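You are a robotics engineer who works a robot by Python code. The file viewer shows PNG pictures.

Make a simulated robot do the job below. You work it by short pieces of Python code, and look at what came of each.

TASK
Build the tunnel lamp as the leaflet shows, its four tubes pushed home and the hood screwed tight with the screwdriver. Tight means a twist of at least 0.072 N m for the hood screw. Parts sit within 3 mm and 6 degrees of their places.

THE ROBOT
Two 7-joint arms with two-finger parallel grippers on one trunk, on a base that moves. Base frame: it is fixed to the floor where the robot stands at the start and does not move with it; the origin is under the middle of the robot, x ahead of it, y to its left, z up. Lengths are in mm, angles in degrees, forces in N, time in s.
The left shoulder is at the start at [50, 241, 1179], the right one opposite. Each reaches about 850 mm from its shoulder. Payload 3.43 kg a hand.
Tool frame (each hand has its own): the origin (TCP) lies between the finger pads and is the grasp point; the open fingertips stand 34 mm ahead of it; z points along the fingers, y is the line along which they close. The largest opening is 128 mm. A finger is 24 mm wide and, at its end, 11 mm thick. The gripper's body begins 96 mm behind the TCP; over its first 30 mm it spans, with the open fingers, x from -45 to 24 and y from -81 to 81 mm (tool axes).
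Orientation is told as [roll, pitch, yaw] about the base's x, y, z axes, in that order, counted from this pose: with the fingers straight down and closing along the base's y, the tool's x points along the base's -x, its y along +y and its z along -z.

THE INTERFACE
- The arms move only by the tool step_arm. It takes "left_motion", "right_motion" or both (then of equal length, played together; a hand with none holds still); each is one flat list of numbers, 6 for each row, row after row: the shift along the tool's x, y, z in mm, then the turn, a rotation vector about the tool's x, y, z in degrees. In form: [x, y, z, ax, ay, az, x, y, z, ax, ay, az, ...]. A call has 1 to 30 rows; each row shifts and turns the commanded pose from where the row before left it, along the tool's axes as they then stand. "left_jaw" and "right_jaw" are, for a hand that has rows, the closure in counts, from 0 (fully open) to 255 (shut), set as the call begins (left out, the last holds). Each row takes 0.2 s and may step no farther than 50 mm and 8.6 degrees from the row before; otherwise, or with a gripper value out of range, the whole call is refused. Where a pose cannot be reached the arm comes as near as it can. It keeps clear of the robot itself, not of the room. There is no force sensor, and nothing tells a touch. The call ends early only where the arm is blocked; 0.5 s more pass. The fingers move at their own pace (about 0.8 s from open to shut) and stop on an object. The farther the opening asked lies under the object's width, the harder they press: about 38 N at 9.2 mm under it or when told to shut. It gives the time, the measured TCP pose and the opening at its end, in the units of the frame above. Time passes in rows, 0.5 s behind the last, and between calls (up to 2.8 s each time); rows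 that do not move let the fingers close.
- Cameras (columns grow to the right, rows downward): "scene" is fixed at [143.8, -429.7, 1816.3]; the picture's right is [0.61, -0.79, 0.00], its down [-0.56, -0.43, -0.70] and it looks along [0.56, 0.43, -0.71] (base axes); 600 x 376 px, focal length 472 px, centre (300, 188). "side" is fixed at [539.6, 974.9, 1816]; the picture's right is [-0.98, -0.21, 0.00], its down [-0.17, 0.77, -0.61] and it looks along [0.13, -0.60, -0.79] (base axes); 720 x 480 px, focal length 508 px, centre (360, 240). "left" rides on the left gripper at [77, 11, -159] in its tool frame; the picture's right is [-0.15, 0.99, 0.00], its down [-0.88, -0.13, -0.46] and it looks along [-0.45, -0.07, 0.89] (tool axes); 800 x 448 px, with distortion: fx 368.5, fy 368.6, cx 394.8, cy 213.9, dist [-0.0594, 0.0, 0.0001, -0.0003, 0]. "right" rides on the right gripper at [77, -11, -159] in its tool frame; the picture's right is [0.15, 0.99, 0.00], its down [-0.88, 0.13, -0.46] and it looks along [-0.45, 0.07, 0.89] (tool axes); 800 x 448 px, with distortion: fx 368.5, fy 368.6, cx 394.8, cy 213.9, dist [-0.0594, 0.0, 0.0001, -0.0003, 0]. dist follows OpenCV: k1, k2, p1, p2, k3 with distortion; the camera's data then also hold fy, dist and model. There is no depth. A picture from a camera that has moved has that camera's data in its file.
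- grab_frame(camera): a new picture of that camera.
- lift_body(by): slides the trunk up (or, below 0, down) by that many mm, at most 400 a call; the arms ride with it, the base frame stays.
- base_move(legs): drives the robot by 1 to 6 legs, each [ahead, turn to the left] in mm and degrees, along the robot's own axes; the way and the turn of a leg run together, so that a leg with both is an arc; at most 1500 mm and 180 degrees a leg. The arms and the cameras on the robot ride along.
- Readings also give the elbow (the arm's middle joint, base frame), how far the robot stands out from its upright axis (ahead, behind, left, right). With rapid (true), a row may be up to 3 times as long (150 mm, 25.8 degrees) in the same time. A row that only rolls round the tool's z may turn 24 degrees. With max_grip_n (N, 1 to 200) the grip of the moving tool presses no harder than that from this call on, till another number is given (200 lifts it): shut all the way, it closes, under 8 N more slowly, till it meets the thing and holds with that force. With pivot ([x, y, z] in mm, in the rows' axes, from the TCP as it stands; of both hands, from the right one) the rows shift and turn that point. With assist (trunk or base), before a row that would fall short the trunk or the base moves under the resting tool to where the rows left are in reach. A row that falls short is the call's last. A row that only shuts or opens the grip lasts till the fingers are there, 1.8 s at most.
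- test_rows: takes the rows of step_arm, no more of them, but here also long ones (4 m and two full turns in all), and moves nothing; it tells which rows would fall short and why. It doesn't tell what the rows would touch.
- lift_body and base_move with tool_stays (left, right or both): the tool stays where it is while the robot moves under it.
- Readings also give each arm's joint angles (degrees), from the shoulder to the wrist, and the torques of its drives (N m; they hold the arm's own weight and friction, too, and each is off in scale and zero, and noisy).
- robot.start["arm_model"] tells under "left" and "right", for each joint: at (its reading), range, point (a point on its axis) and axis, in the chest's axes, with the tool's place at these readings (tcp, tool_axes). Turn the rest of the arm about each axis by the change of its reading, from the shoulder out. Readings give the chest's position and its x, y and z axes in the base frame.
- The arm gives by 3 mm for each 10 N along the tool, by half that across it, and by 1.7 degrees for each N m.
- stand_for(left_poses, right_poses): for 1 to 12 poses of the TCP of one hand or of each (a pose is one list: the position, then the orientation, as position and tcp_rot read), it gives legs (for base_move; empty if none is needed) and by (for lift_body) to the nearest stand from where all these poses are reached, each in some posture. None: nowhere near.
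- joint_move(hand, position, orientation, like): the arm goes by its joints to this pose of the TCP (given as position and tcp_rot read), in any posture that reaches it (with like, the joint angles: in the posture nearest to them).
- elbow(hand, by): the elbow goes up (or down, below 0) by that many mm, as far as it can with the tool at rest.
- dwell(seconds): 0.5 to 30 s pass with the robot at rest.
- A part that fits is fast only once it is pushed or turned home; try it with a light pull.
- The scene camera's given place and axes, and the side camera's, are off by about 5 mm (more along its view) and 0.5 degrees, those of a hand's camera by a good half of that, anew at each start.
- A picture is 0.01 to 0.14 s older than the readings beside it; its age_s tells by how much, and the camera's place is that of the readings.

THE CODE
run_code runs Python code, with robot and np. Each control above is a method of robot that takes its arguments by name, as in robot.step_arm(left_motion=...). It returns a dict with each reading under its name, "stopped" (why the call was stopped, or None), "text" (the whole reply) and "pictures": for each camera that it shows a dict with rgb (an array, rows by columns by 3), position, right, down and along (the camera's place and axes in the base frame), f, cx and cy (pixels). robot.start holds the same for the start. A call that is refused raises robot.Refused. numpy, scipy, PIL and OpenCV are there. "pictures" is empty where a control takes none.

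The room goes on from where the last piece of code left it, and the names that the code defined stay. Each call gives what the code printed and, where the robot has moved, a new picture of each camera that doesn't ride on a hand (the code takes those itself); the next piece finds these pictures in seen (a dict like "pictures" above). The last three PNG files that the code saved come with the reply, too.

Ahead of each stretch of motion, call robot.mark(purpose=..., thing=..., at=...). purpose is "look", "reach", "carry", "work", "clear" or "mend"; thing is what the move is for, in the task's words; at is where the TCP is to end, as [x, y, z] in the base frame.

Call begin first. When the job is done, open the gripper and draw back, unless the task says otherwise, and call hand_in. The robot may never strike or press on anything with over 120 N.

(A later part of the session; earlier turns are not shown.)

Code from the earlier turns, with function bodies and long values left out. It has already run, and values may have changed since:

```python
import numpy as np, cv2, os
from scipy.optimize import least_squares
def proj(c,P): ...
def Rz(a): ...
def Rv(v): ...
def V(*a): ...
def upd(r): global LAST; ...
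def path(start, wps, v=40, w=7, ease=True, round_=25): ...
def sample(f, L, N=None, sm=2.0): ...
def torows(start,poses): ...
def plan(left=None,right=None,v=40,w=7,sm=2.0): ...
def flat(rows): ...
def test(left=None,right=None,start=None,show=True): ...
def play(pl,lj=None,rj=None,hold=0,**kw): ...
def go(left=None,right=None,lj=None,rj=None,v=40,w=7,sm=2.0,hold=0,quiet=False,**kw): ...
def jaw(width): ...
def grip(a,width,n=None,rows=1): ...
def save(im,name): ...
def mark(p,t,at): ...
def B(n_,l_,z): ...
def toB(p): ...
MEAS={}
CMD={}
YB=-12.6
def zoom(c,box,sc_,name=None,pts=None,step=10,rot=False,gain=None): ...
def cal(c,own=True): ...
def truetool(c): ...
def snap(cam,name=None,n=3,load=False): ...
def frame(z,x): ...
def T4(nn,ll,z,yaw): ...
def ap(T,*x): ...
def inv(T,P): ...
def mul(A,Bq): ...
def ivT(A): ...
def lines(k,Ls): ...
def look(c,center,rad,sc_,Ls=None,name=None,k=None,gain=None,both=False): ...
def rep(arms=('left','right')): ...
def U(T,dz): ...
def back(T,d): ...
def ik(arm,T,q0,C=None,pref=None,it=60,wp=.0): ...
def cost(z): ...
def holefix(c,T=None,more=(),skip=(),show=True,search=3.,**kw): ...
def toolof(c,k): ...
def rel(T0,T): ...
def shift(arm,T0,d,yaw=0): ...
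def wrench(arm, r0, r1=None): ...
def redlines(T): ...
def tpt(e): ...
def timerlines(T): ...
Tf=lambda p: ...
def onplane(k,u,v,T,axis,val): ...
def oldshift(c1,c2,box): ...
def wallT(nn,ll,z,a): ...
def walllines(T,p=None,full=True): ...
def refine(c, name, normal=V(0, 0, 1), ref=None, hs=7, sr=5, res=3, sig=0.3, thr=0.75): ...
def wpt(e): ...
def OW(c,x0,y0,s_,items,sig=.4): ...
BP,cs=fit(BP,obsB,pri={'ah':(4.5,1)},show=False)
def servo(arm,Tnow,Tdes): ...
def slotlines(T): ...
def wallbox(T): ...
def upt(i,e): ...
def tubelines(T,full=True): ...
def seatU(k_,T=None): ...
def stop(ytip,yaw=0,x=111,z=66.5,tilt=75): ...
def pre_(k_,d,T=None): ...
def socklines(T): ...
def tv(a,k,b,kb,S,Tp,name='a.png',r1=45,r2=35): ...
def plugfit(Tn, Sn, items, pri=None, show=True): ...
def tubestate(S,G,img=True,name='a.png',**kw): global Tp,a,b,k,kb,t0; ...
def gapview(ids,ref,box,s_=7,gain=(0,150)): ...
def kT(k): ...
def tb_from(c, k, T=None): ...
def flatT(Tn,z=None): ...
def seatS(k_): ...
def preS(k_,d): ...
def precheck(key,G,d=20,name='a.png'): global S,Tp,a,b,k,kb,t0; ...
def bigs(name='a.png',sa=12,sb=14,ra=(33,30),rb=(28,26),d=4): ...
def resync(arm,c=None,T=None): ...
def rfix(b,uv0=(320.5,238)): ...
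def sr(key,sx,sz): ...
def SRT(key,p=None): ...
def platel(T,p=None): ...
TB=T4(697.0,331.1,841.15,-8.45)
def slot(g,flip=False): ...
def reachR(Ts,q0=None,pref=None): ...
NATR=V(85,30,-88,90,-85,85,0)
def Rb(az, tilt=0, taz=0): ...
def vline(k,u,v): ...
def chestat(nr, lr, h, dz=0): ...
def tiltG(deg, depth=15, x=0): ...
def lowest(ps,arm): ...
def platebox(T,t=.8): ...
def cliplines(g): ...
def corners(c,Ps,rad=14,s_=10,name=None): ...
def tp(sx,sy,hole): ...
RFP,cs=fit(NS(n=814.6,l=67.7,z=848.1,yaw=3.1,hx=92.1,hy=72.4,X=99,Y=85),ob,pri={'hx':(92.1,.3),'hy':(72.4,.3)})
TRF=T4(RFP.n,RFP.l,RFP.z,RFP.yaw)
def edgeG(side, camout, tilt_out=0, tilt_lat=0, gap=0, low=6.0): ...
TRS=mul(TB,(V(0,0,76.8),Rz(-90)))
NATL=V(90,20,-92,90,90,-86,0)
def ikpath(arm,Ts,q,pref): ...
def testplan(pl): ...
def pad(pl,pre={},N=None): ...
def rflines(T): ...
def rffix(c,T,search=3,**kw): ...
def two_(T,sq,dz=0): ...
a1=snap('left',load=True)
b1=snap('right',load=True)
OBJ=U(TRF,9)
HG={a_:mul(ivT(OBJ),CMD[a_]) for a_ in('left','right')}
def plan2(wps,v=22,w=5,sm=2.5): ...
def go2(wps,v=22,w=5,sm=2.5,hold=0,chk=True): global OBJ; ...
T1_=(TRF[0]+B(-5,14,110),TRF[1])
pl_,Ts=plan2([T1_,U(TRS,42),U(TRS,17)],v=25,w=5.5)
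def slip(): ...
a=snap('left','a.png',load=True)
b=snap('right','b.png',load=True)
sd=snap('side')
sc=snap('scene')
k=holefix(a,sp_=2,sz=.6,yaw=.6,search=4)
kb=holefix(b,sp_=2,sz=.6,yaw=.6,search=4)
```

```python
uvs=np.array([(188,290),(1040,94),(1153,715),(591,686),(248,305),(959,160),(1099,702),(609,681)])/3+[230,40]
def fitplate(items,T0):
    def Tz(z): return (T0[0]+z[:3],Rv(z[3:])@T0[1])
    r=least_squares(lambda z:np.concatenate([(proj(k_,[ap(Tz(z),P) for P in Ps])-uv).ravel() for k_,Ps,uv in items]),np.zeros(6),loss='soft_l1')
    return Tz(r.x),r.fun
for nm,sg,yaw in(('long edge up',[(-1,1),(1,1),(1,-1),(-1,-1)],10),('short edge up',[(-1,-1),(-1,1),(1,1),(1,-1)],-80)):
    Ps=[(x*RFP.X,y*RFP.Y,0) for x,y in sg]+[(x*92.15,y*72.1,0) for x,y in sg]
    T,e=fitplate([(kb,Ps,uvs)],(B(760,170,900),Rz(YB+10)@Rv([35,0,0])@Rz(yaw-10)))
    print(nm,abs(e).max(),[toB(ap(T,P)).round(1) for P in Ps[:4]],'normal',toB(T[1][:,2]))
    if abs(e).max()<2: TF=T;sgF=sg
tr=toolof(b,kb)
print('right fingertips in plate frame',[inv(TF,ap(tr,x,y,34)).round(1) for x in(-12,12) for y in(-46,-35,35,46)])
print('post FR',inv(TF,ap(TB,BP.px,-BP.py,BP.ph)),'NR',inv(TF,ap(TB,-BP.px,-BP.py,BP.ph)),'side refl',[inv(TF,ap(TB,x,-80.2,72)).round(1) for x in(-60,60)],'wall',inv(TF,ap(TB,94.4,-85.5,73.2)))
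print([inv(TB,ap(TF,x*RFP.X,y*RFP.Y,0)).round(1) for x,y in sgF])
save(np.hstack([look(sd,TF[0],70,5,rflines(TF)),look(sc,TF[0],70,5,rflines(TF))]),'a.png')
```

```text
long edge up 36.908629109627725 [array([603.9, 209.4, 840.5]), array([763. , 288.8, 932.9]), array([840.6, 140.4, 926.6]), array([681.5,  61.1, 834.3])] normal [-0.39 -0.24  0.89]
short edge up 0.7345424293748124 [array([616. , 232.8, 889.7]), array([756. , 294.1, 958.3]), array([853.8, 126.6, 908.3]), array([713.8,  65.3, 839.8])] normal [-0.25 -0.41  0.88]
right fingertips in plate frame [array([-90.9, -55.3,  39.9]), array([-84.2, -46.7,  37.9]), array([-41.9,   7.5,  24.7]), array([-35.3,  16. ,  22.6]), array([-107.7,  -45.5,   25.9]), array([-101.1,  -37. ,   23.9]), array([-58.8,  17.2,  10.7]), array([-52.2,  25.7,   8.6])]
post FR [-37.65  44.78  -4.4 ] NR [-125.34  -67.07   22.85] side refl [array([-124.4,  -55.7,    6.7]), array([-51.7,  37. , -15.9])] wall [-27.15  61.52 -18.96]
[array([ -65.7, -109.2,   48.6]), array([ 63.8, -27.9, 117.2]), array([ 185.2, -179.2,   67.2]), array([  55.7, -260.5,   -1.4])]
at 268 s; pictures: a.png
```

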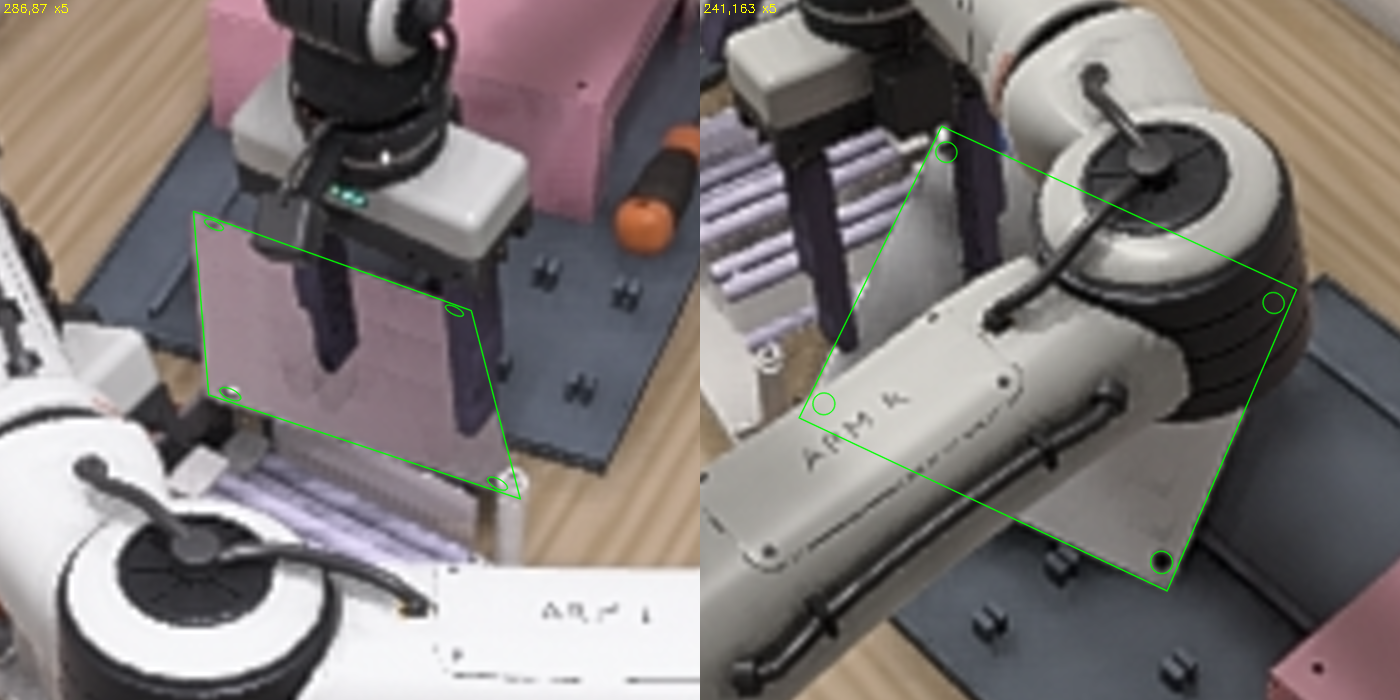

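```python
def pinchG(side,y,phi,depth,camplus):
    # tool in the reflector's frame, pinching the edge x=side*X at y; phi>0 puts the wrist toward +y
    out=V(side*np.cos(np.radians(phi)),np.sin(np.radians(phi)),0);z=-out
    x=np.cross(V(0,0,1),z);x=x if (x[1]>0)==camplus else -x
    tip=V(side*RFP.X,y,-.75)+z*depth
    return (tip-z*34,frame(z,x))
def gpts(w,arm):
    sy=11 if arm=='left' else -11;g=lambda a_,b_,n_:np.linspace(a_,b_,n_)
    P=[(x,s_*(w/2+t),z) for s_ in(1,-1) for x in g(-12,12,4) for z in g(10,34,5) for t in(0,11)]+[(x,s_*(w/2+t),z) for s_ in(1,-1) for x in g(-12,12,4) for z in g(-96,10,12) for t in(0,20)]
    P+=[(x,y,z) for x in g(-45,24,8) for y in g(-70,70,15) for z in g(-140,-96,5)]
    P+=[(45*np.cos(t),45*np.sin(t),z) for t in g(0,6.28,16) for z in g(-280,-140,10)]
    P+=[(77+x,sy+y,-159+z) for x in g(-24,30,4) for y in g(-24,24,4) for z in g(-35,14,4)]
    return np.array(P)
LAMPBOX={'base':((-88,-104,-6),(152,104,6)),'wall':((78,-91,0),(101,91,74)),'rear':((100,-95,0),(150,95,52)),'shaft':((125,-4,0),(132,4,96)),
 'srL':((-61,79,0),(61,82,73)),'srR':((-61,-82,0),(61,-79,73)),'tubeM':((-67,-34,52),(60,34,66.5)),'capM':((58,-36,50),(80,36,69.5)),'tubeO':((-67,-71,34),(60,71,48.5)),'capO':((58,-73,32),(80,73,51.5))}
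for h in(1,-1):
    for g_ in(1,-1): LAMPBOX[f'post{h}{g_}']=((h*72.4-7.4,g_*92.1-7.4,0),(h*72.4+7.4,g_*92.1+7.4,82))
def clear(T,pts,boxes=None,TBx=None,top=3):
    P=(T[0]+pts@T[1].T-(TBx or TB)[0])@(TBx or TB)[1];out=[]
    for nm,(lo_,hi_) in (boxes or LAMPBOX).items():
        d=np.maximum(np.array(lo_)-P,P-np.array(hi_));dd=np.where((d<0).all(1),d.max(1),np.linalg.norm(np.maximum(d,0),axis=1));i=dd.argmin();out.append((round(float(dd[i]),1),nm,pts[i].round().astype(int).tolist()))
    return sorted(out)[:top]
print(sgF,toB(TF[1][:,0]),toB(TF[1][:,1]))
for phi in(0,10,20):
  for y in(30,45):
    for cp in(True,False):
        Gp=pinchG(-1,y,phi,14,cp);print(phi,y,cp,clear(mul(TF,Gp),gpts(14,'left'),top=2),'| place',clear(mul(TRS,Gp),gpts(8,'left'),top=1))
```

```text
[(-1, -1), (-1, 1), (1, 1), (1, -1)] [ 0.49 -0.84 -0.25] [0.84 0.37 0.41]
0 30 True [(-5.9, 'post-11', [-15, -70, -140]), (-1.0, 'srL', [14, -70, -107])] | place [(4.1, 'srL', [4, -4, 34])]
0 30 False [(-6.5, 'post-11', [14, 70, -140]), (-1.4, 'srL', [-15, 70, -107])] | place [(4.1, 'srL', [-4, 4, 34])]
0 45 True [(-4.3, 'post-11', [-25, -70, -140]), (-0.8, 'srL', [-15, -70, -118])] | place [(4.1, 'srL', [4, -4, 34])]
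0 45 False [(-3.9, 'post-11', [24, 60, -140]), (-0.2, 'srL', [14, 70, -118])] | place [(4.1, 'srL', [-4, 4, 34])]
10 30 True [(-2.4, 'post-11', [-45, -70, -140]), (-1.4, 'srL', [-6, -70, -107])] | place [(2.3, 'srL', [12, -4, 34])]
10 30 False [(-1.1, 'srL', [4, 70, -107]), (4.3, 'post-11', [24, 60, -140])] | place [(2.3, 'srL', [-12, 4, 34])]
10 45 True [(-1.1, 'srL', [-25, -70, -107]), (0.5, 'post-11', [-45, -60, -140])] | place [(2.3, 'srL', [12, -4, 34])]
10 45 False [(-0.7, 'srL', [24, 70, -107]), (9.3, 'tubeM', [12, 27, 10])] | place [(2.3, 'srL', [-12, 4, 34])]
20 30 True [(-0.5, 'srL', [-35, -70, -107]), (4.7, 'tubeM', [-12, -27, 10])] | place [(0.9, 'srL', [12, -4, 34])]
20 30 False [(1.7, 'srL', [24, 70, -107]), (4.7, 'tubeM', [12, 27, 10])] | place [(0.9, 'srL', [-12, 4, 34])]
20 45 True [(-0.1, 'srL', [-35, -70, -96]), (10.6, 'tubeM', [-12, -27, 10])] | place [(0.9, 'srL', [12, -4, 34])]
20 45 False [(2.4, 'srL', [24, 70, -96]), (10.6, 'tubeM', [12, 27, 10])] | place [(0.9, 'srL', [-12, 4, 34])]
at 268 s; pictures: none, as the robot has not moved
```

```python
def ikrun(arm,wps,q=None,n_=5,pref=None,start=None):
    q=V(*LAST[arm+'_joint angles']) if q is None else q;f,L=path(start or CMD[arm],wps);ss=np.linspace(0,L,int(L)+2);out=[]
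    for s in ss:
        T=f(s);q,e,el=ik(arm,T,q,None,pref=None if pref is None else np.r_[pref[:4],q[4:]],wp=.05);out.append((T,q.copy(),e,el))
    for i in np.linspace(0,len(out)-1,n_).round().astype(int):
        T,q_,e,el=out[i];print('  ',toB(T[0]).round(),q_.round().astype(int),'miss %.0f'%e,'elbow',el.round())
    return q
for cp in(True,False):
    Gp=pinchG(-1,56,35,24,cp);g=mul(TF,Gp);print('left cam far' if cp else 'left cam near',clear(g,gpts(14,'left')),toB(g[1][:,2]))
    TH=T4(700,235,1010,-55)
    ikrun('left',[back(g,60),g,mul(TH,Gp)],pref=NATL)
for cp in(True,False):
    Gq=pinchG(1,-5,-30,9.5,cp);g=mul(TRS,Gq);print('right cam far' if cp else 'right cam near',clear(g,gpts(8,'right')),toB(g[1][:,2]),toB(ap(g,0,0,-110)))
    ikrun('right',[U(CMD['right'],60),back(mul(TH,Gq),50),mul(TH,Gq),U(g,50),g],pref=NATR,n_=7)
```

```text
left cam far [(9.7, 'srL', [-45, -70, -96]), (11.0, 'post11', [14, -70, -96]), (12.6, 'tubeM', [-12, -27, 10])] [-0.08 -0.89 -0.44]
   [725. 435. 960.] [  92   30  -93   74  106 -106  -53] miss 0 elbow [ 584.  617. 1186.]
   [730. 406. 966.] [ 90  45 -87  96 102 -84 -78] miss 0 elbow [ 538.  685. 1179.]
   [734. 377. 971.] [  86   56  -89  102  115  -59 -122] miss 0 elbow [ 495.  725. 1164.]
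   [738. 348. 977.] [  62   51  -67   88  133  -65 -171] miss 19 elbow [ 495.  708. 1086.]
   [ 688.  359. 1009.] [  28   52  -36   97  146  -63 -171] miss 19 elbow [ 413.  717. 1008.]
left cam near [(11.2, 'post11', [-15, 70, -96]), (12.6, 'tubeM', [12, 27, 10]), (13.2, 'srL', [24, 70, -96])] [-0.08 -0.89 -0.44]
   [725. 435. 960.] [  92   30  -93   74  106 -106  -53] miss 0 elbow [ 584.  617. 1186.]
   [730. 402. 966.] [ 88  34 -90  66 124 -99 -36] miss 0 elbow [ 574.  634. 1166.]
   [735. 368. 973.] [ 84  44 -93  75 142 -78 -19] miss 0 elbow [ 540.  682. 1152.]
   [736. 319. 964.] [ 81  49 -97  88 152 -53 -10] miss 0 elbow [ 519.  702. 1141.]
   [ 688.  359. 1009.] [ 49  61 -67  97 163 -57 -14] miss 15 elbow [ 435.  743. 1075.]
right cam far [(3.9, 'srR', [-12, 4, 34]), (19.5, 'tubeO', [-12, 15, 34]), (40.5, 'post-1-1', [-12, 4, -9])] [0.62 0.78 0.  ] [593.7  127.44 917.2 ]
   [682. 230. 963.] [ 94   7 -91  87 -86  99  -2] miss 0 elbow [ 615.  -21. 1198.]
   [ 697.  200. 1021.] [ 92  19 -79  82 -74 101  -3] miss 0 elbow [ 605.  -84. 1189.]
   [ 715.  164. 1017.] [ 88  31 -81  77 -57  91  -7] miss 0 elbow [ 581. -147. 1169.]
   [ 738.  120. 1013.] [ 80  43 -85  71 -31  83 -13] miss 0 elbow [ 543. -200. 1137.]
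   [ 760.   76. 1009.] [ 71  51 -91  68  -1  77 -19] miss 0 elbow [ 506. -231. 1108.]
   [716. 163. 991.] [ 65  60 -93 104  13  35 -38] miss 0 elbow [ 461. -262. 1102.]
   [662. 214. 917.] [  0  42 -43 121  14   0 -74] miss 0 elbow [ 321. -200.  936.]
right cam near [(3.9, 'srR', [12, -4, 34]), (19.5, 'tubeO', [12, -15, 34]), (40.5, 'post-1-1', [12, 4, -9])] [0.62 0.78 0.  ] [593.7  127.44 917.2 ]
   [682. 230. 963.] [ 94   7 -91  87 -86  99  -2] miss 0 elbow [ 615.  -21. 1198.]
   [ 696.  203. 1021.] [ 93  23 -79 106 -95  94 -14] miss 0 elbow [ 597. -109. 1195.]
   [ 716.  163. 1017.] [  86   51  -80  122 -100   60  -44] miss 0 elbow [ 516. -232. 1166.]
   [ 736.  124. 1014.] [  72   66  -80  112  -55   34 -122] miss 0 elbow [ 446. -277. 1136.]
   [ 755.   85. 1010.] [  49   51  -54   79  -27   70 -171] miss 19 elbow [ 469. -236. 1050.]
   [717. 162. 992.] [  25   49  -39  104  -40   42 -171] miss 14 elbow [ 410. -228.  989.]
   [662. 214. 917.] [  56   52 -109  121  -80  -39 -140] miss 0 elbow [ 472. -235. 1054.]
at 268 s; pictures: none, as the robot has not moved
```

```python
Gp=pinchG(-1,56,35,24,False);gP=mul(TF,Gp)
CMD['left']=(MEAS['left'][0].copy(),CMD['left'][1]);CMD['right']=(MEAS['right'][0].copy(),CMD['right'][1])
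PLB={'plate':((-RFP.X,-RFP.Y,-1.5),(RFP.X,RFP.Y,0))}
def handclear(T1,w1,a1_,T2,w2,a2_):
    from scipy.spatial import cKDTree
    P1_=T1[0]+gpts(w1,a1_)@T1[1].T;P2_=T2[0]+gpts(w2,a2_)@T2[1].T;return round(float(cKDTree(P1_).query(P2_)[0].min()))
P1=plan(left=[(CMD['left'][0]+V(0,0,25),CMD['left'][1]),back(gP,48)],v=30,w=7)
for T in P1['left'][::2]+[back(gP,20),gP]: print(toB(T[0]).round(),clear(T,gpts(16,'left'),top=1),clear(T,gpts(16,'left'),PLB,TF,1),handclear(T,16,'left',MEAS['right'],70,'right'))
for z_,tl_ in((1060,0),(1060,12),(1100,12)):
    TH=(B(690,235,z_),Rz(YB-55)@Rz(-35)@Rv([0,tl_,0])@Rz(35))
    Gq=pinchG(1,-10,-25,10,True);gq=mul(TRS,Gq);hq=mul(TH,Gq);hp=mul(TH,Gp)
    print(z_,tl_,toB(hp[1][:,2]),toB(hq[1][:,2]))
    up=U(CMD['right'],90);view=(B(705,400,1010),Rb(81.5,15,-98))
    test(left=[back(gP,48),gP,gP,gP,U(gP,40),hp,hp,back(hp,60),view,view],right=[CMD['right'],CMD['right'],up,back(hq,70),back(hq,70),back(hq,70),hq,hq,U(gq,50),gq])
```

```text
[725. 437. 968.] [(21.0, 'srL', [-12, 19, 34])] [(125.2, 'plate', [-45, 50, -96])] 30
[726. 428. 985.] [(32.7, 'srL', [-12, 19, 34])] [(119.9, 'plate', [-12, 28, 10])] 27
[728. 412. 982.] [(29.3, 'srL', [4, 19, 34])] [(104.3, 'plate', [-12, 19, 34])] 24
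[730. 397. 980.] [(27.1, 'srL', [12, 19, 34])] [(86.2, 'plate', [-12, 8, 34])] 29
[732. 382. 978.] [(34.6, 'tubeM', [4, 19, 34])] [(67.2, 'plate', [-12, 8, 34])] 40
[734. 367. 976.] [(30.0, 'tubeM', [12, 19, 34])] [(47.7, 'plate', [-12, -8, 34])] 47
[736. 351. 974.] [(29.9, 'tubeM', [12, 19, 34])] [(29.8, 'plate', [-12, -8, 34])] 46
[737. 338. 972.] [(30.1, 'tubeM', [12, 19, 34])] [(16.3, 'plate', [-12, -8, 34])] 43
[735. 311. 959.] [(18.0, 'tubeM', [12, 19, 34])] [(7.2, 'plate', [-12, 8, 22])] 32
[734. 293. 951.] [(11.2, 'post11', [-15, 70, -96])] [(7.2, 'plate', [-12, -8, 28])] 21
1060 0 [ 0. -1.  0.] [-0.17  0.98  0.  ]
every row is in reach
1060 12 [ 0.   -0.98 -0.21] [-0.17  0.96  0.2 ]
every row is in reach
1100 12 [ 0.   -0.98 -0.21] [-0.17  0.96  0.2 ]
every row is in reach
at 268 s; pictures: scene, side
```

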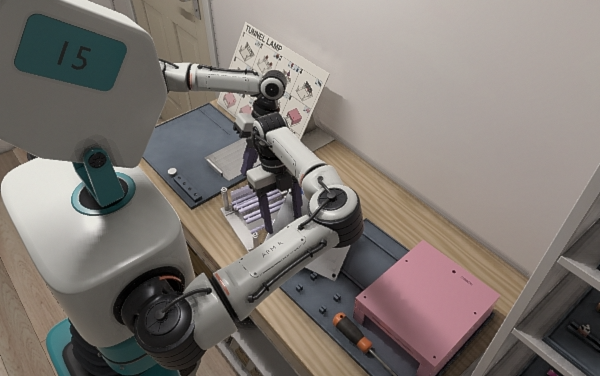

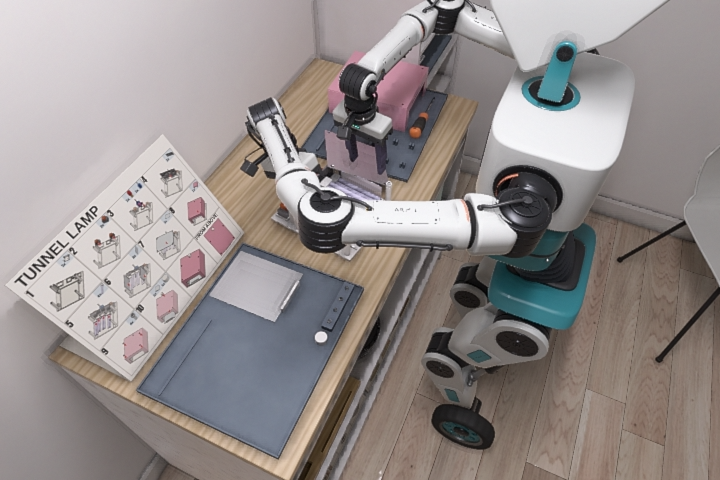

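```python
mark('mend','top reflector',gP[0])
pr,Rr=CMD['right']
Pr=plan(right=[(pr+V(0,0,40),Rr),(pr+B(0,-25,55),Rr)],v=20)['right']
P1=pad({'left':P1['left'],'right':Pr});testplan(P1)
play(P1,lj=jaw(18),rj=jaw(70));rep()
a=snap('left','a.png');b=snap('right','b.png')
kb=holefix(b,sp_=1.5,sz=.6,yaw=.4,search=4);k=cal(a)
print(rel(back(gP,48),truetool(a)))
save(np.vstack([zoom(a,(200,0,600,300),2.5,pts=lines(k,rflines(TF))),zoom(b,(250,0,650,280),2.5,pts=lines(kb,rflines(TF)))]),'c.png')
```

```text
every row is in reach
L [740.  335.6 972.3] w 18.0 err [ 2.4 -0.5  0.5] [-0.1 -0.3 -0.1] q [ 73  51 -84  87 144 -59  -5] elb [ 507  706 1117] t 272.0
R [ 682.7  205.3 1019.3] w 70.0 err [-0.1  0.4 -1.8] [ 0.2 -0.1  0.1] q [105  11 -95  89 -76  98  -5] elb [ 603  -41 1253] t 272.0
holefix 160 ['NR'] shift [-0.51 -0.29  0.04] turn [-0.    0.    0.05] res [-0.  0.]
[-1.78 -0.23 -0.24  0.08 -0.06  0.21]
at 272 s; pictures: scene, side, a.png, b.png, c.png
```

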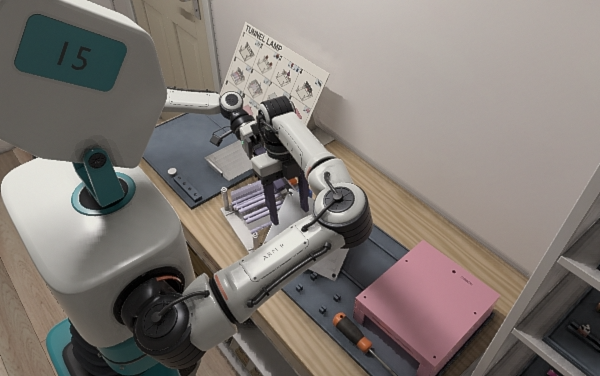

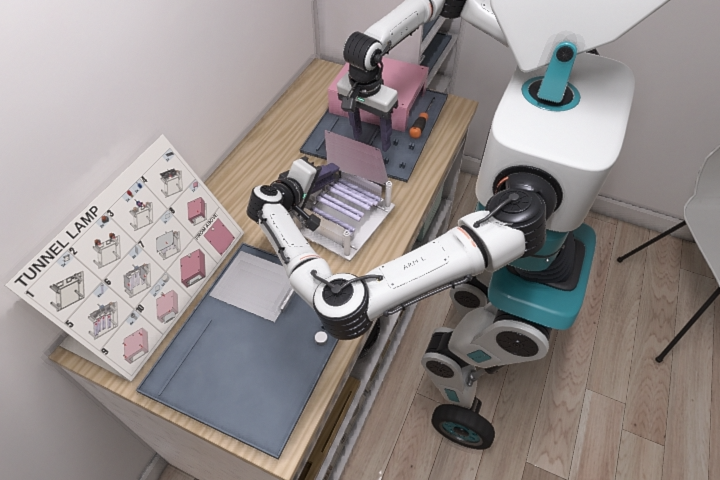

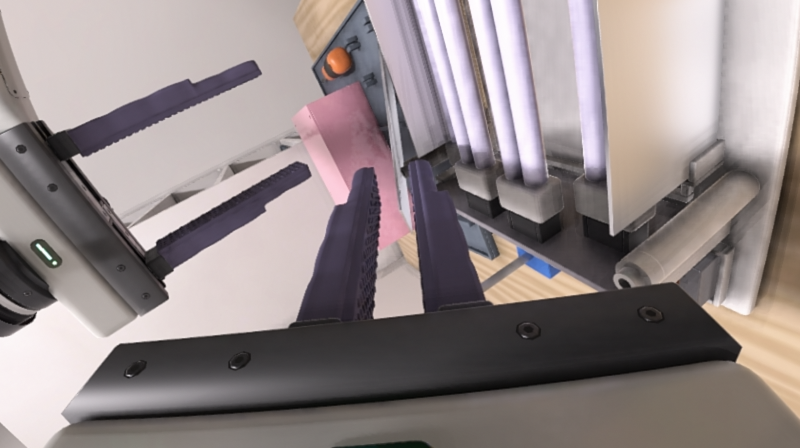

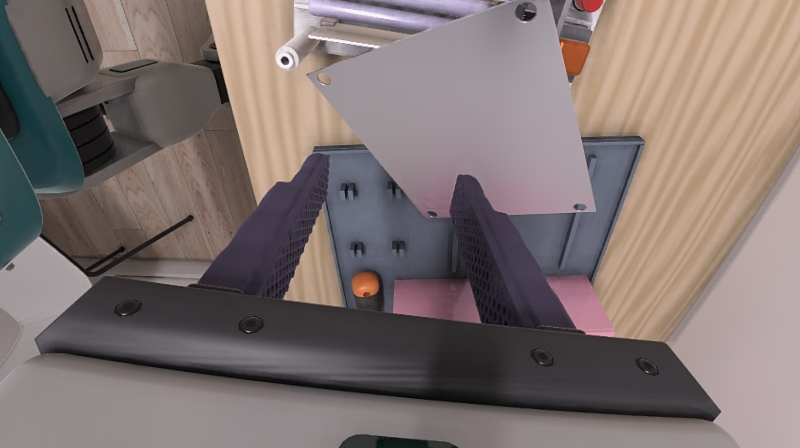

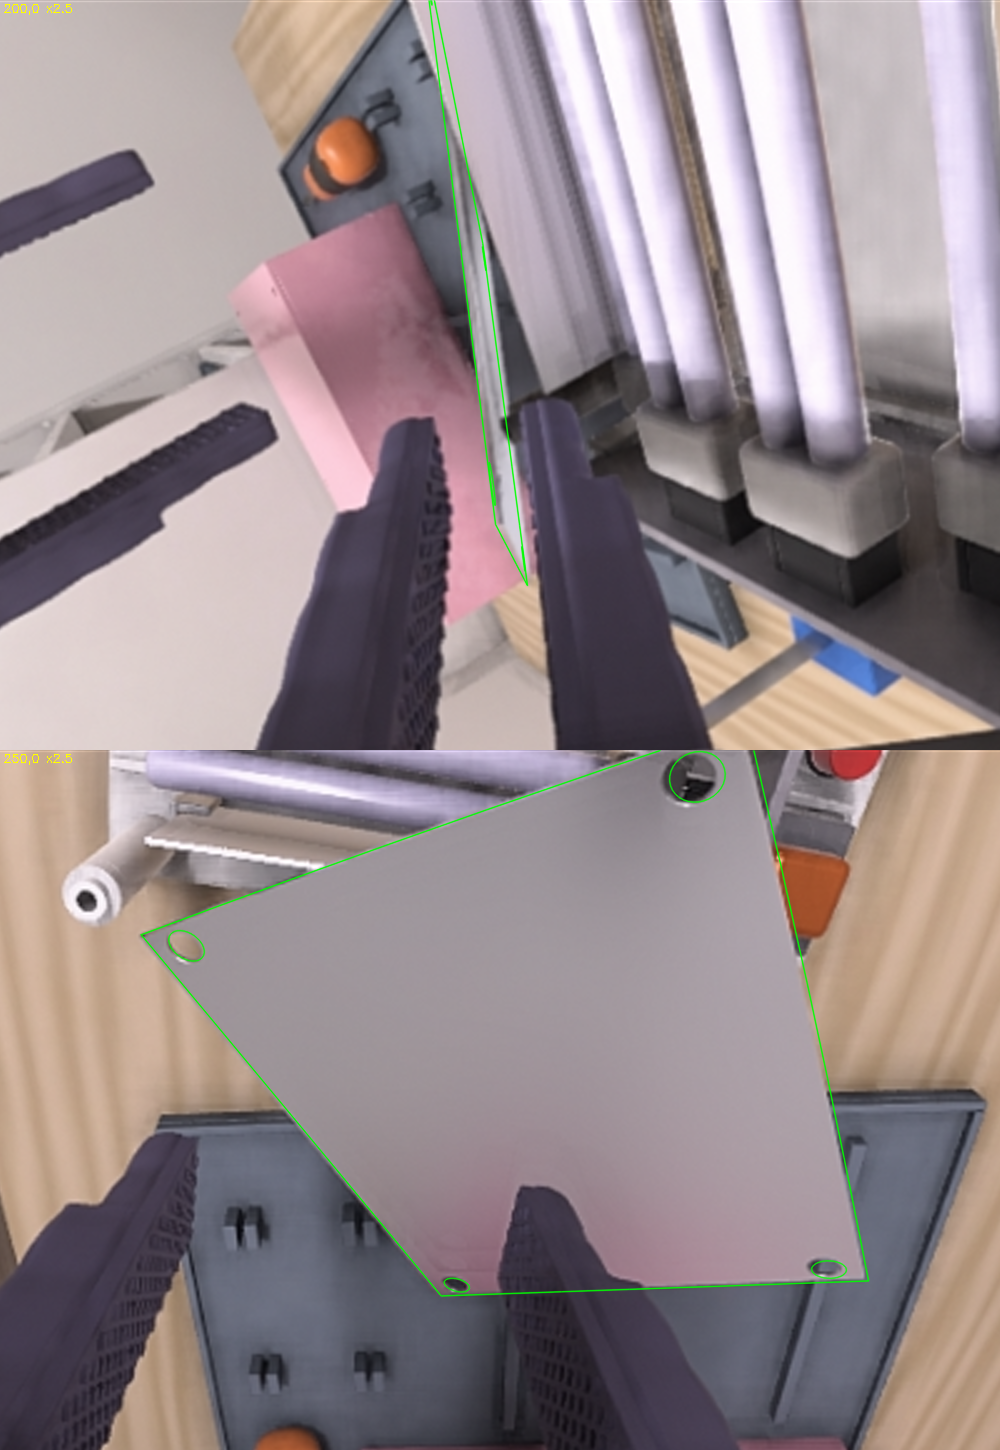

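```python
aP0,bP0=a,b
resync('left',a)
go(left=[gP],lj=jaw(16),v=14)
grip('left',0,n=200)
a=snap('left',load=True);b=snap('right')
kb=holefix(b,sp_=1.5,sz=.6,yaw=.4,search=4);k=cal(a);aP1,bP1=a,b
print(rel(gP,truetool(a)))
save(np.vstack([zoom(a,(200,0,600,260),2.5,pts=lines(k,rflines(TF))),zoom(b,(250,0,650,260),2.5,pts=lines(kb,rflines(TF)))]),'c.png')
```

```text
L [732.5 291.4 949.4] w 16.0 err [-1.3 -1.8 -1.3] [-0.  -0.2 -0.2] q [ 71  46 -84  89 141 -53  -3] elb [ 520  686 1101] t 273.4
L [732.5 291.5 949.3] w 1.4 err [-1.2 -1.7 -1.4] [ 0.1 -0.1 -0. ] q [ 71  46 -84  89 141 -53  -3] elb [ 520  686 1101] t 274.2
holefix 162 ['NR'] shift [-0.46 -0.31  0.03] turn [-0.    0.    0.05] res [-0.  0.]
[ 0.11 -0.01  1.51 -0.06  0.04  0.15]
at 274 s; pictures: scene, side, c.png
```

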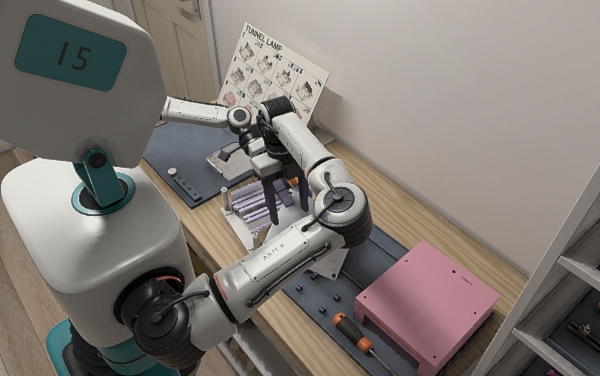

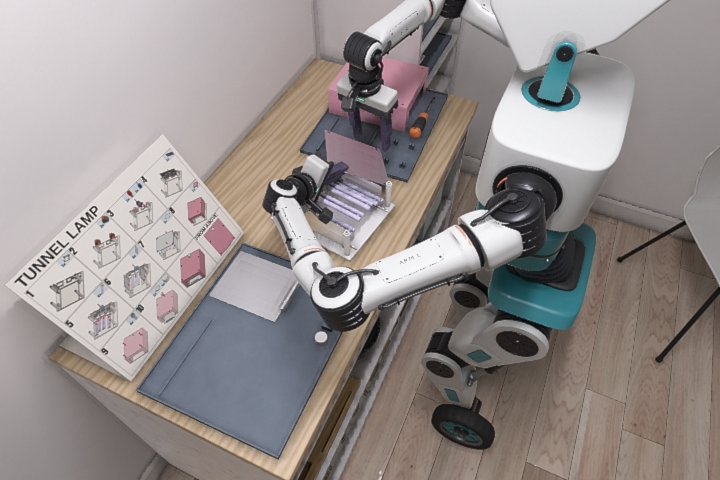

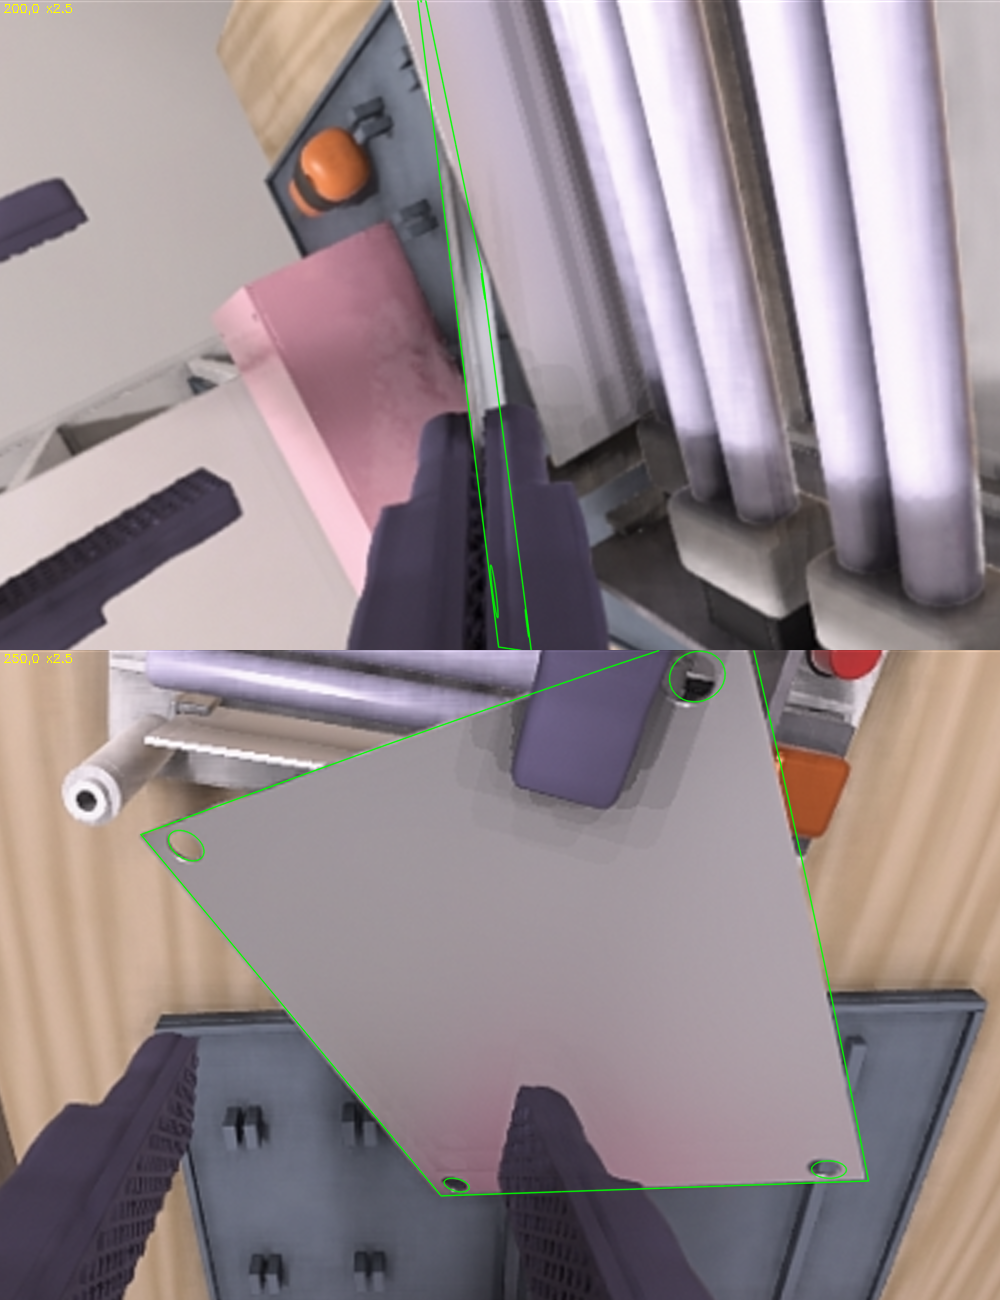

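```python
Gp=mul(ivT((TF[0]+B(-.7,0,0),TF[1])),truetool(aP1));Gp=(V(Gp[0][0],Gp[0][1],-.75),pinchG(-1,56,35,24,False)[1])
resync('left',aP1);resync('right',bP1)
TH=(B(690,240,1075),Rz(YB-55)@Rz(-35)@Rv([0,6,0])@Rz(35))
Gq=pinchG(1,-10,-25,10.5,True);gq=mul(TRS,Gq);hq=mul(TH,Gq);hp=mul(TH,Gp)
print('place clear',clear(gq,gpts(6,'right')),toB(gq[0]),toB(ap(gq,0,70,-96)),toB(ap(gq,0,-70,-126)))
ROOM={'hood':((679,-243,830),(931,-19,923)),'tray':((599,-255,830),(921,161,843)),'bench':((525,-263,700),(1093,1200,835.5)),'shelf':((744,-900,0),(1100,-296,2000)),'driver':((628,-125,838),(663,-5,873)),
 'holders':((626,22,838),(688,107,852)),'rails':((725,-5,838),(900,148,846.5))}
TBench=(V(0,0,0),Rz(YB))
print(clear(gq,gpts(6,'right'),ROOM,TBench,4))
Pr=plan(right=[(CMD['right'][0]+B(10,-50,35),CMD['right'][1]),back(hq,50)],v=35,w=7.5)['right']
Pl=plan(left=[(*U(CMD['left'],35),15),hp],v=20,w=4)['left']
P1=pad({'left':Pl,'right':Pr},{'left':len(Pr)+1-len(Pl)});print(len(Pr),len(Pl));testplan(P1)
ppts=np.array([(x,y,-1) for x in np.linspace(-100,100,21) for y in np.linspace(-84,84,18)])
for L_,R_ in list(zip(P1['left'],P1['right']))[::2]:
    T=mul(L_,ivT(Gp));print(toB(T[0]).round(),toB(R_[0]).round(),'plate-right',clear(R_,gpts(30,'right'),PLB,T,1)[0][0],'right-room',clear(R_,gpts(30,'right'),ROOM,TBench,1)[0][:2],'hands',handclear(L_,2,'left',R_,30,'right'),'left-lamp',clear(L_,gpts(2,'left'),top=1)[0][:2])
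```

```text
place clear [(3.6, 'srR', [-12, 14, 34]), (19.9, 'tubeO', [-12, 14, 34]), (38.1, 'post-1-1', [-12, 3, 0])] [659.44 213.9  917.2 ] [606.52 133.8  847.2 ] [589.99 108.77 987.2 ]
[(4.2, 'tray', [-6, 70, -96]), (7.1, 'holders', [24, 70, -107]), (11.7, 'bench', [-45, 70, -140]), (31.2, 'driver', [107, 13, -194])]
20 12
every row is in reach
[734. 180. 899.] [ 684.  198. 1024.] plate-right 76.0 right-room (149.9, 'rails') hands 73 left-lamp (10.7, 'post11')
[734. 180. 899.] [ 693.  158. 1051.] plate-right 113.6 right-room (168.9, 'rails') hands 117 left-lamp (10.7, 'post11')
[734. 180. 899.] [ 701.  145. 1054.] plate-right 117.7 right-room (167.9, 'holders') hands 125 left-lamp (10.7, 'post11')
[734. 180. 899.] [ 708.  136. 1055.] plate-right 118.1 right-room (163.9, 'holders') hands 129 left-lamp (10.7, 'post11')
[734. 180. 899.] [ 715.  127. 1055.] plate-right 119.5 right-room (162.1, 'holders') hands 132 left-lamp (10.7, 'post11')
[734. 180. 913.] [ 723.  118. 1056.] plate-right 109.7 right-room (139.9, 'hood') hands 130 left-lamp (24.3, 'post11')
[731. 183. 943.] [ 730.  108. 1056.] plate-right 87.3 right-room (112.3, 'hood') hands 129 left-lamp (48.6, 'post11')
[719. 198. 980.] [ 737.   99. 1057.] plate-right 59.3 right-room (88.3, 'hood') hands 147 left-lamp (67.2, 'post11')
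[ 707.  214. 1018.] [ 745.   90. 1057.] plate-right 28.1 right-room (68.6, 'hood') hands 175 left-lamp (86.6, 'post-11')
[ 695.  231. 1056.] [ 751.   82. 1057.] plate-right 18.9 right-room (52.2, 'hood') hands 208 left-lamp (98.5, 'post-11')
[ 690.  240. 1075.] [ 752.   81. 1058.] plate-right 33.9 right-room (49.7, 'hood') hands 222 left-lamp (107.8, 'post-11')
at 274 s; pictures: scene, side
```

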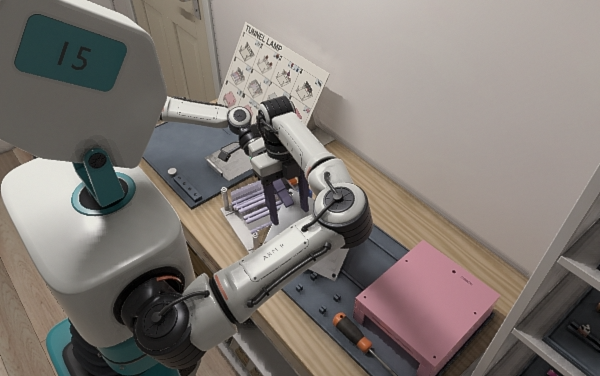

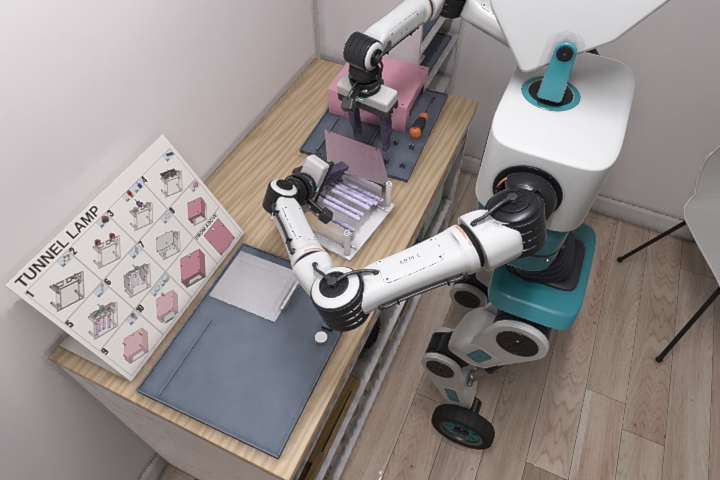

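```python
mark('mend','top reflector',hp[0])
play(P1,rj=jaw(26),lj=255);rep()
a=snap('left','a.png');b=snap('right','b.png')
tl=truetool(a);T=mul(tl,ivT(Gp));print(rel(TH,T),rel(back(hq,50),truetool(b)))
save(np.vstack([zoom(a,(200,0,600,260),2.5,pts=lines(cal(a),rflines(T))),zoom(b,(200,0,600,300),2.5,pts=lines(cal(b),rflines(T)))]),'c.png')
```

```text
L [ 679.6  363.2 1086.2] w 1.4 err [ 0.6  1.1 -0.9] [ 0.1  0.1 -0.4] q [ 47  64 -48 106 152 -57  11] elb [ 423  751 1085] t 278.9
R [ 753.5   79.8 1056.4] w 26.0 err [ 1.5 -1.  -1.1] [ 0.3  0.3 -0. ] q [ 64  48 -73  67  -8  84 -11] elb [ 506 -222 1082] t 278.9
[-0.56  0.39 -0.76 -0.01  0.02 -0.36] [ 0.31  0.53 -1.34  0.31 -0.03  0.22]
at 279 s; pictures: scene, side, a.png, b.png, c.png
```

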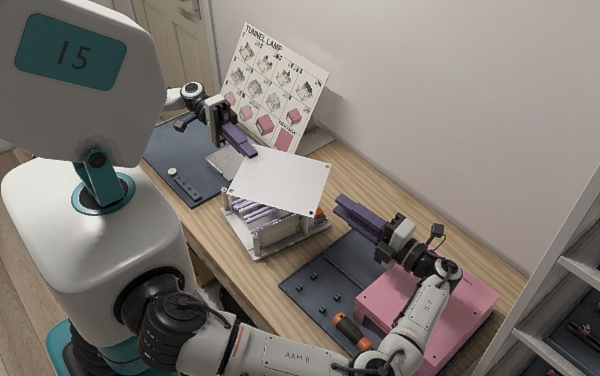

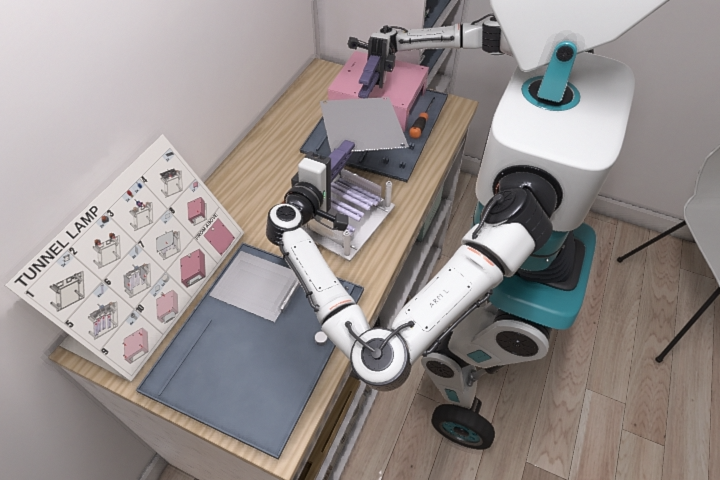

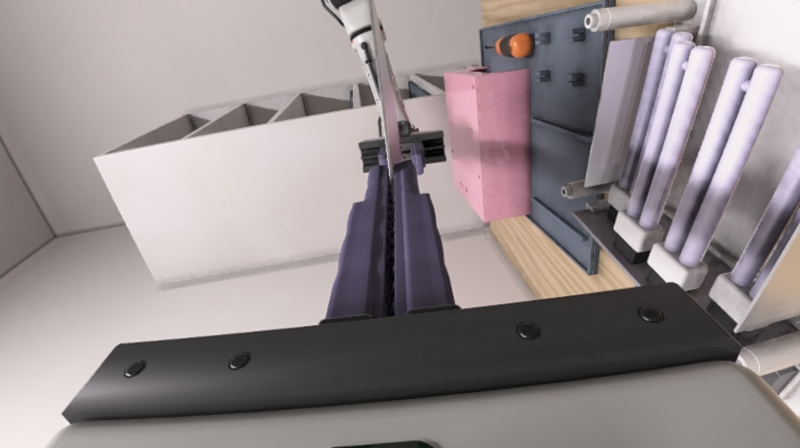

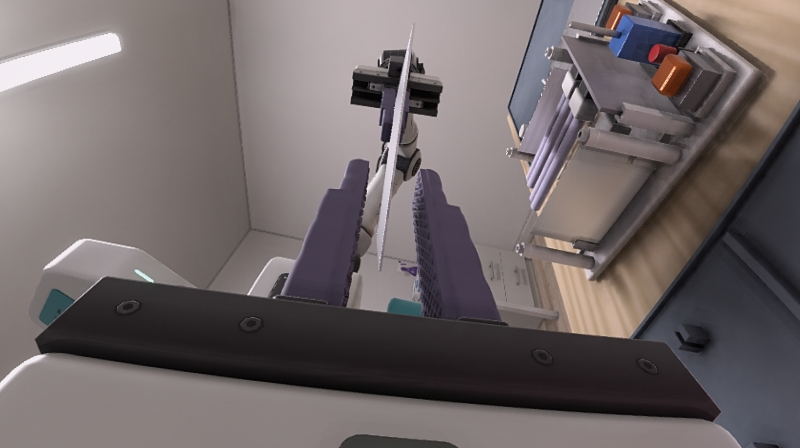

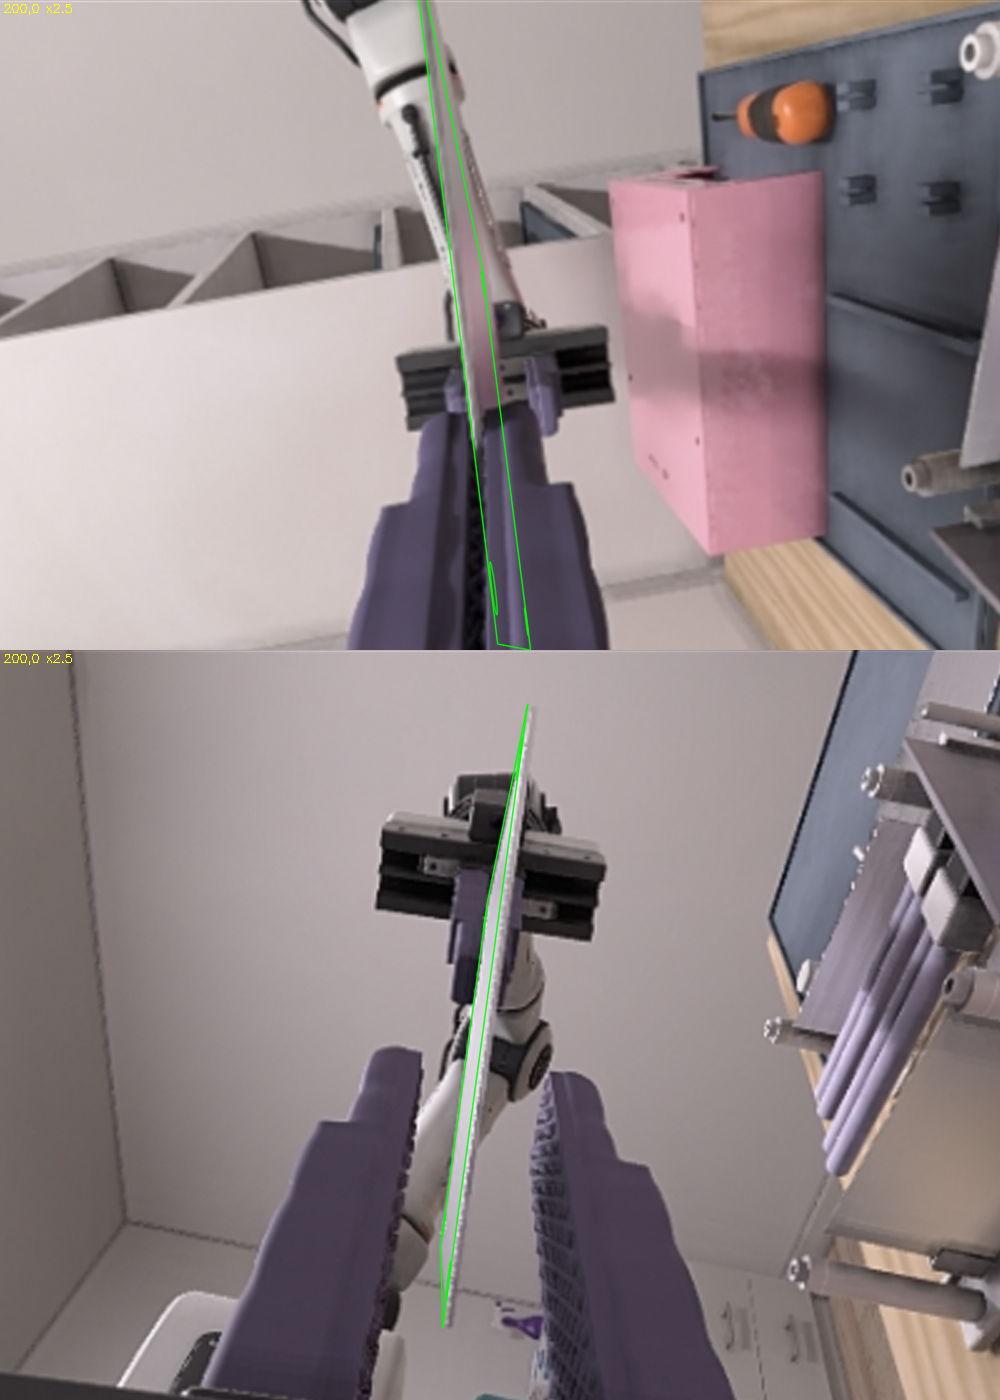

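```python
resync('right',b);resync('left',a)
hq=mul(U(T,-.3),Gq)
go(right=[hq],rj=jaw(14),v=14)
b=snap('right');a=snap('left');tl=truetool(a);tr=truetool(b);print(rel(mul(mul(tl,ivT(Gp)),Gq),tr))
r0=LAST
grip('right',0,n=200)
print(wrench('left',r0),wrench('right',r0))
a=snap('left',load=True);b=snap('right',load=True);sc=snap('scene');sd=snap('side');aH1,bH1=a,b
T=mul(truetool(a),ivT(Gp));print(rel(mul(T,Gq),truetool(b)))
save(np.hstack([look(sc,ap(T,100,-10,0),40,8,rflines(T)),look(sd,ap(T,100,-10,0),40,8,rflines(T))]),'a.png')
zoom(b,(250,0,550,320),3,'b.png',pts=lines(cal(b),rflines(T)));
```

```text
R [ 741.2  130.5 1062.3] w 14.3 err [-1.5  0.3  0.7] [ 0.2  0.2 -0.1] q [ 63  47 -72  76  -8  74 -10] elb [ 506 -222 1079] t 280.6
[-1.06 -0.35 -0.28  0.26  0.06  0.15]
R [ 743.   130.  1062.2] w 1.5 err [ 0.4 -0.2  0.6] [ 0.2  0.1 -0.2] q [ 63  47 -72  76  -8  74 -10] elb [ 506 -222 1079] t 281.1
[-0.7  -0.1   0.8   0.08  0.04  0.16] [ 1.1  -0.1  -1.8   0.23 -0.06  0.24]
[-0.78  1.16 -0.22  0.37  0.11  0.13]
at 281 s; pictures: scene, side, a.png, b.png
```

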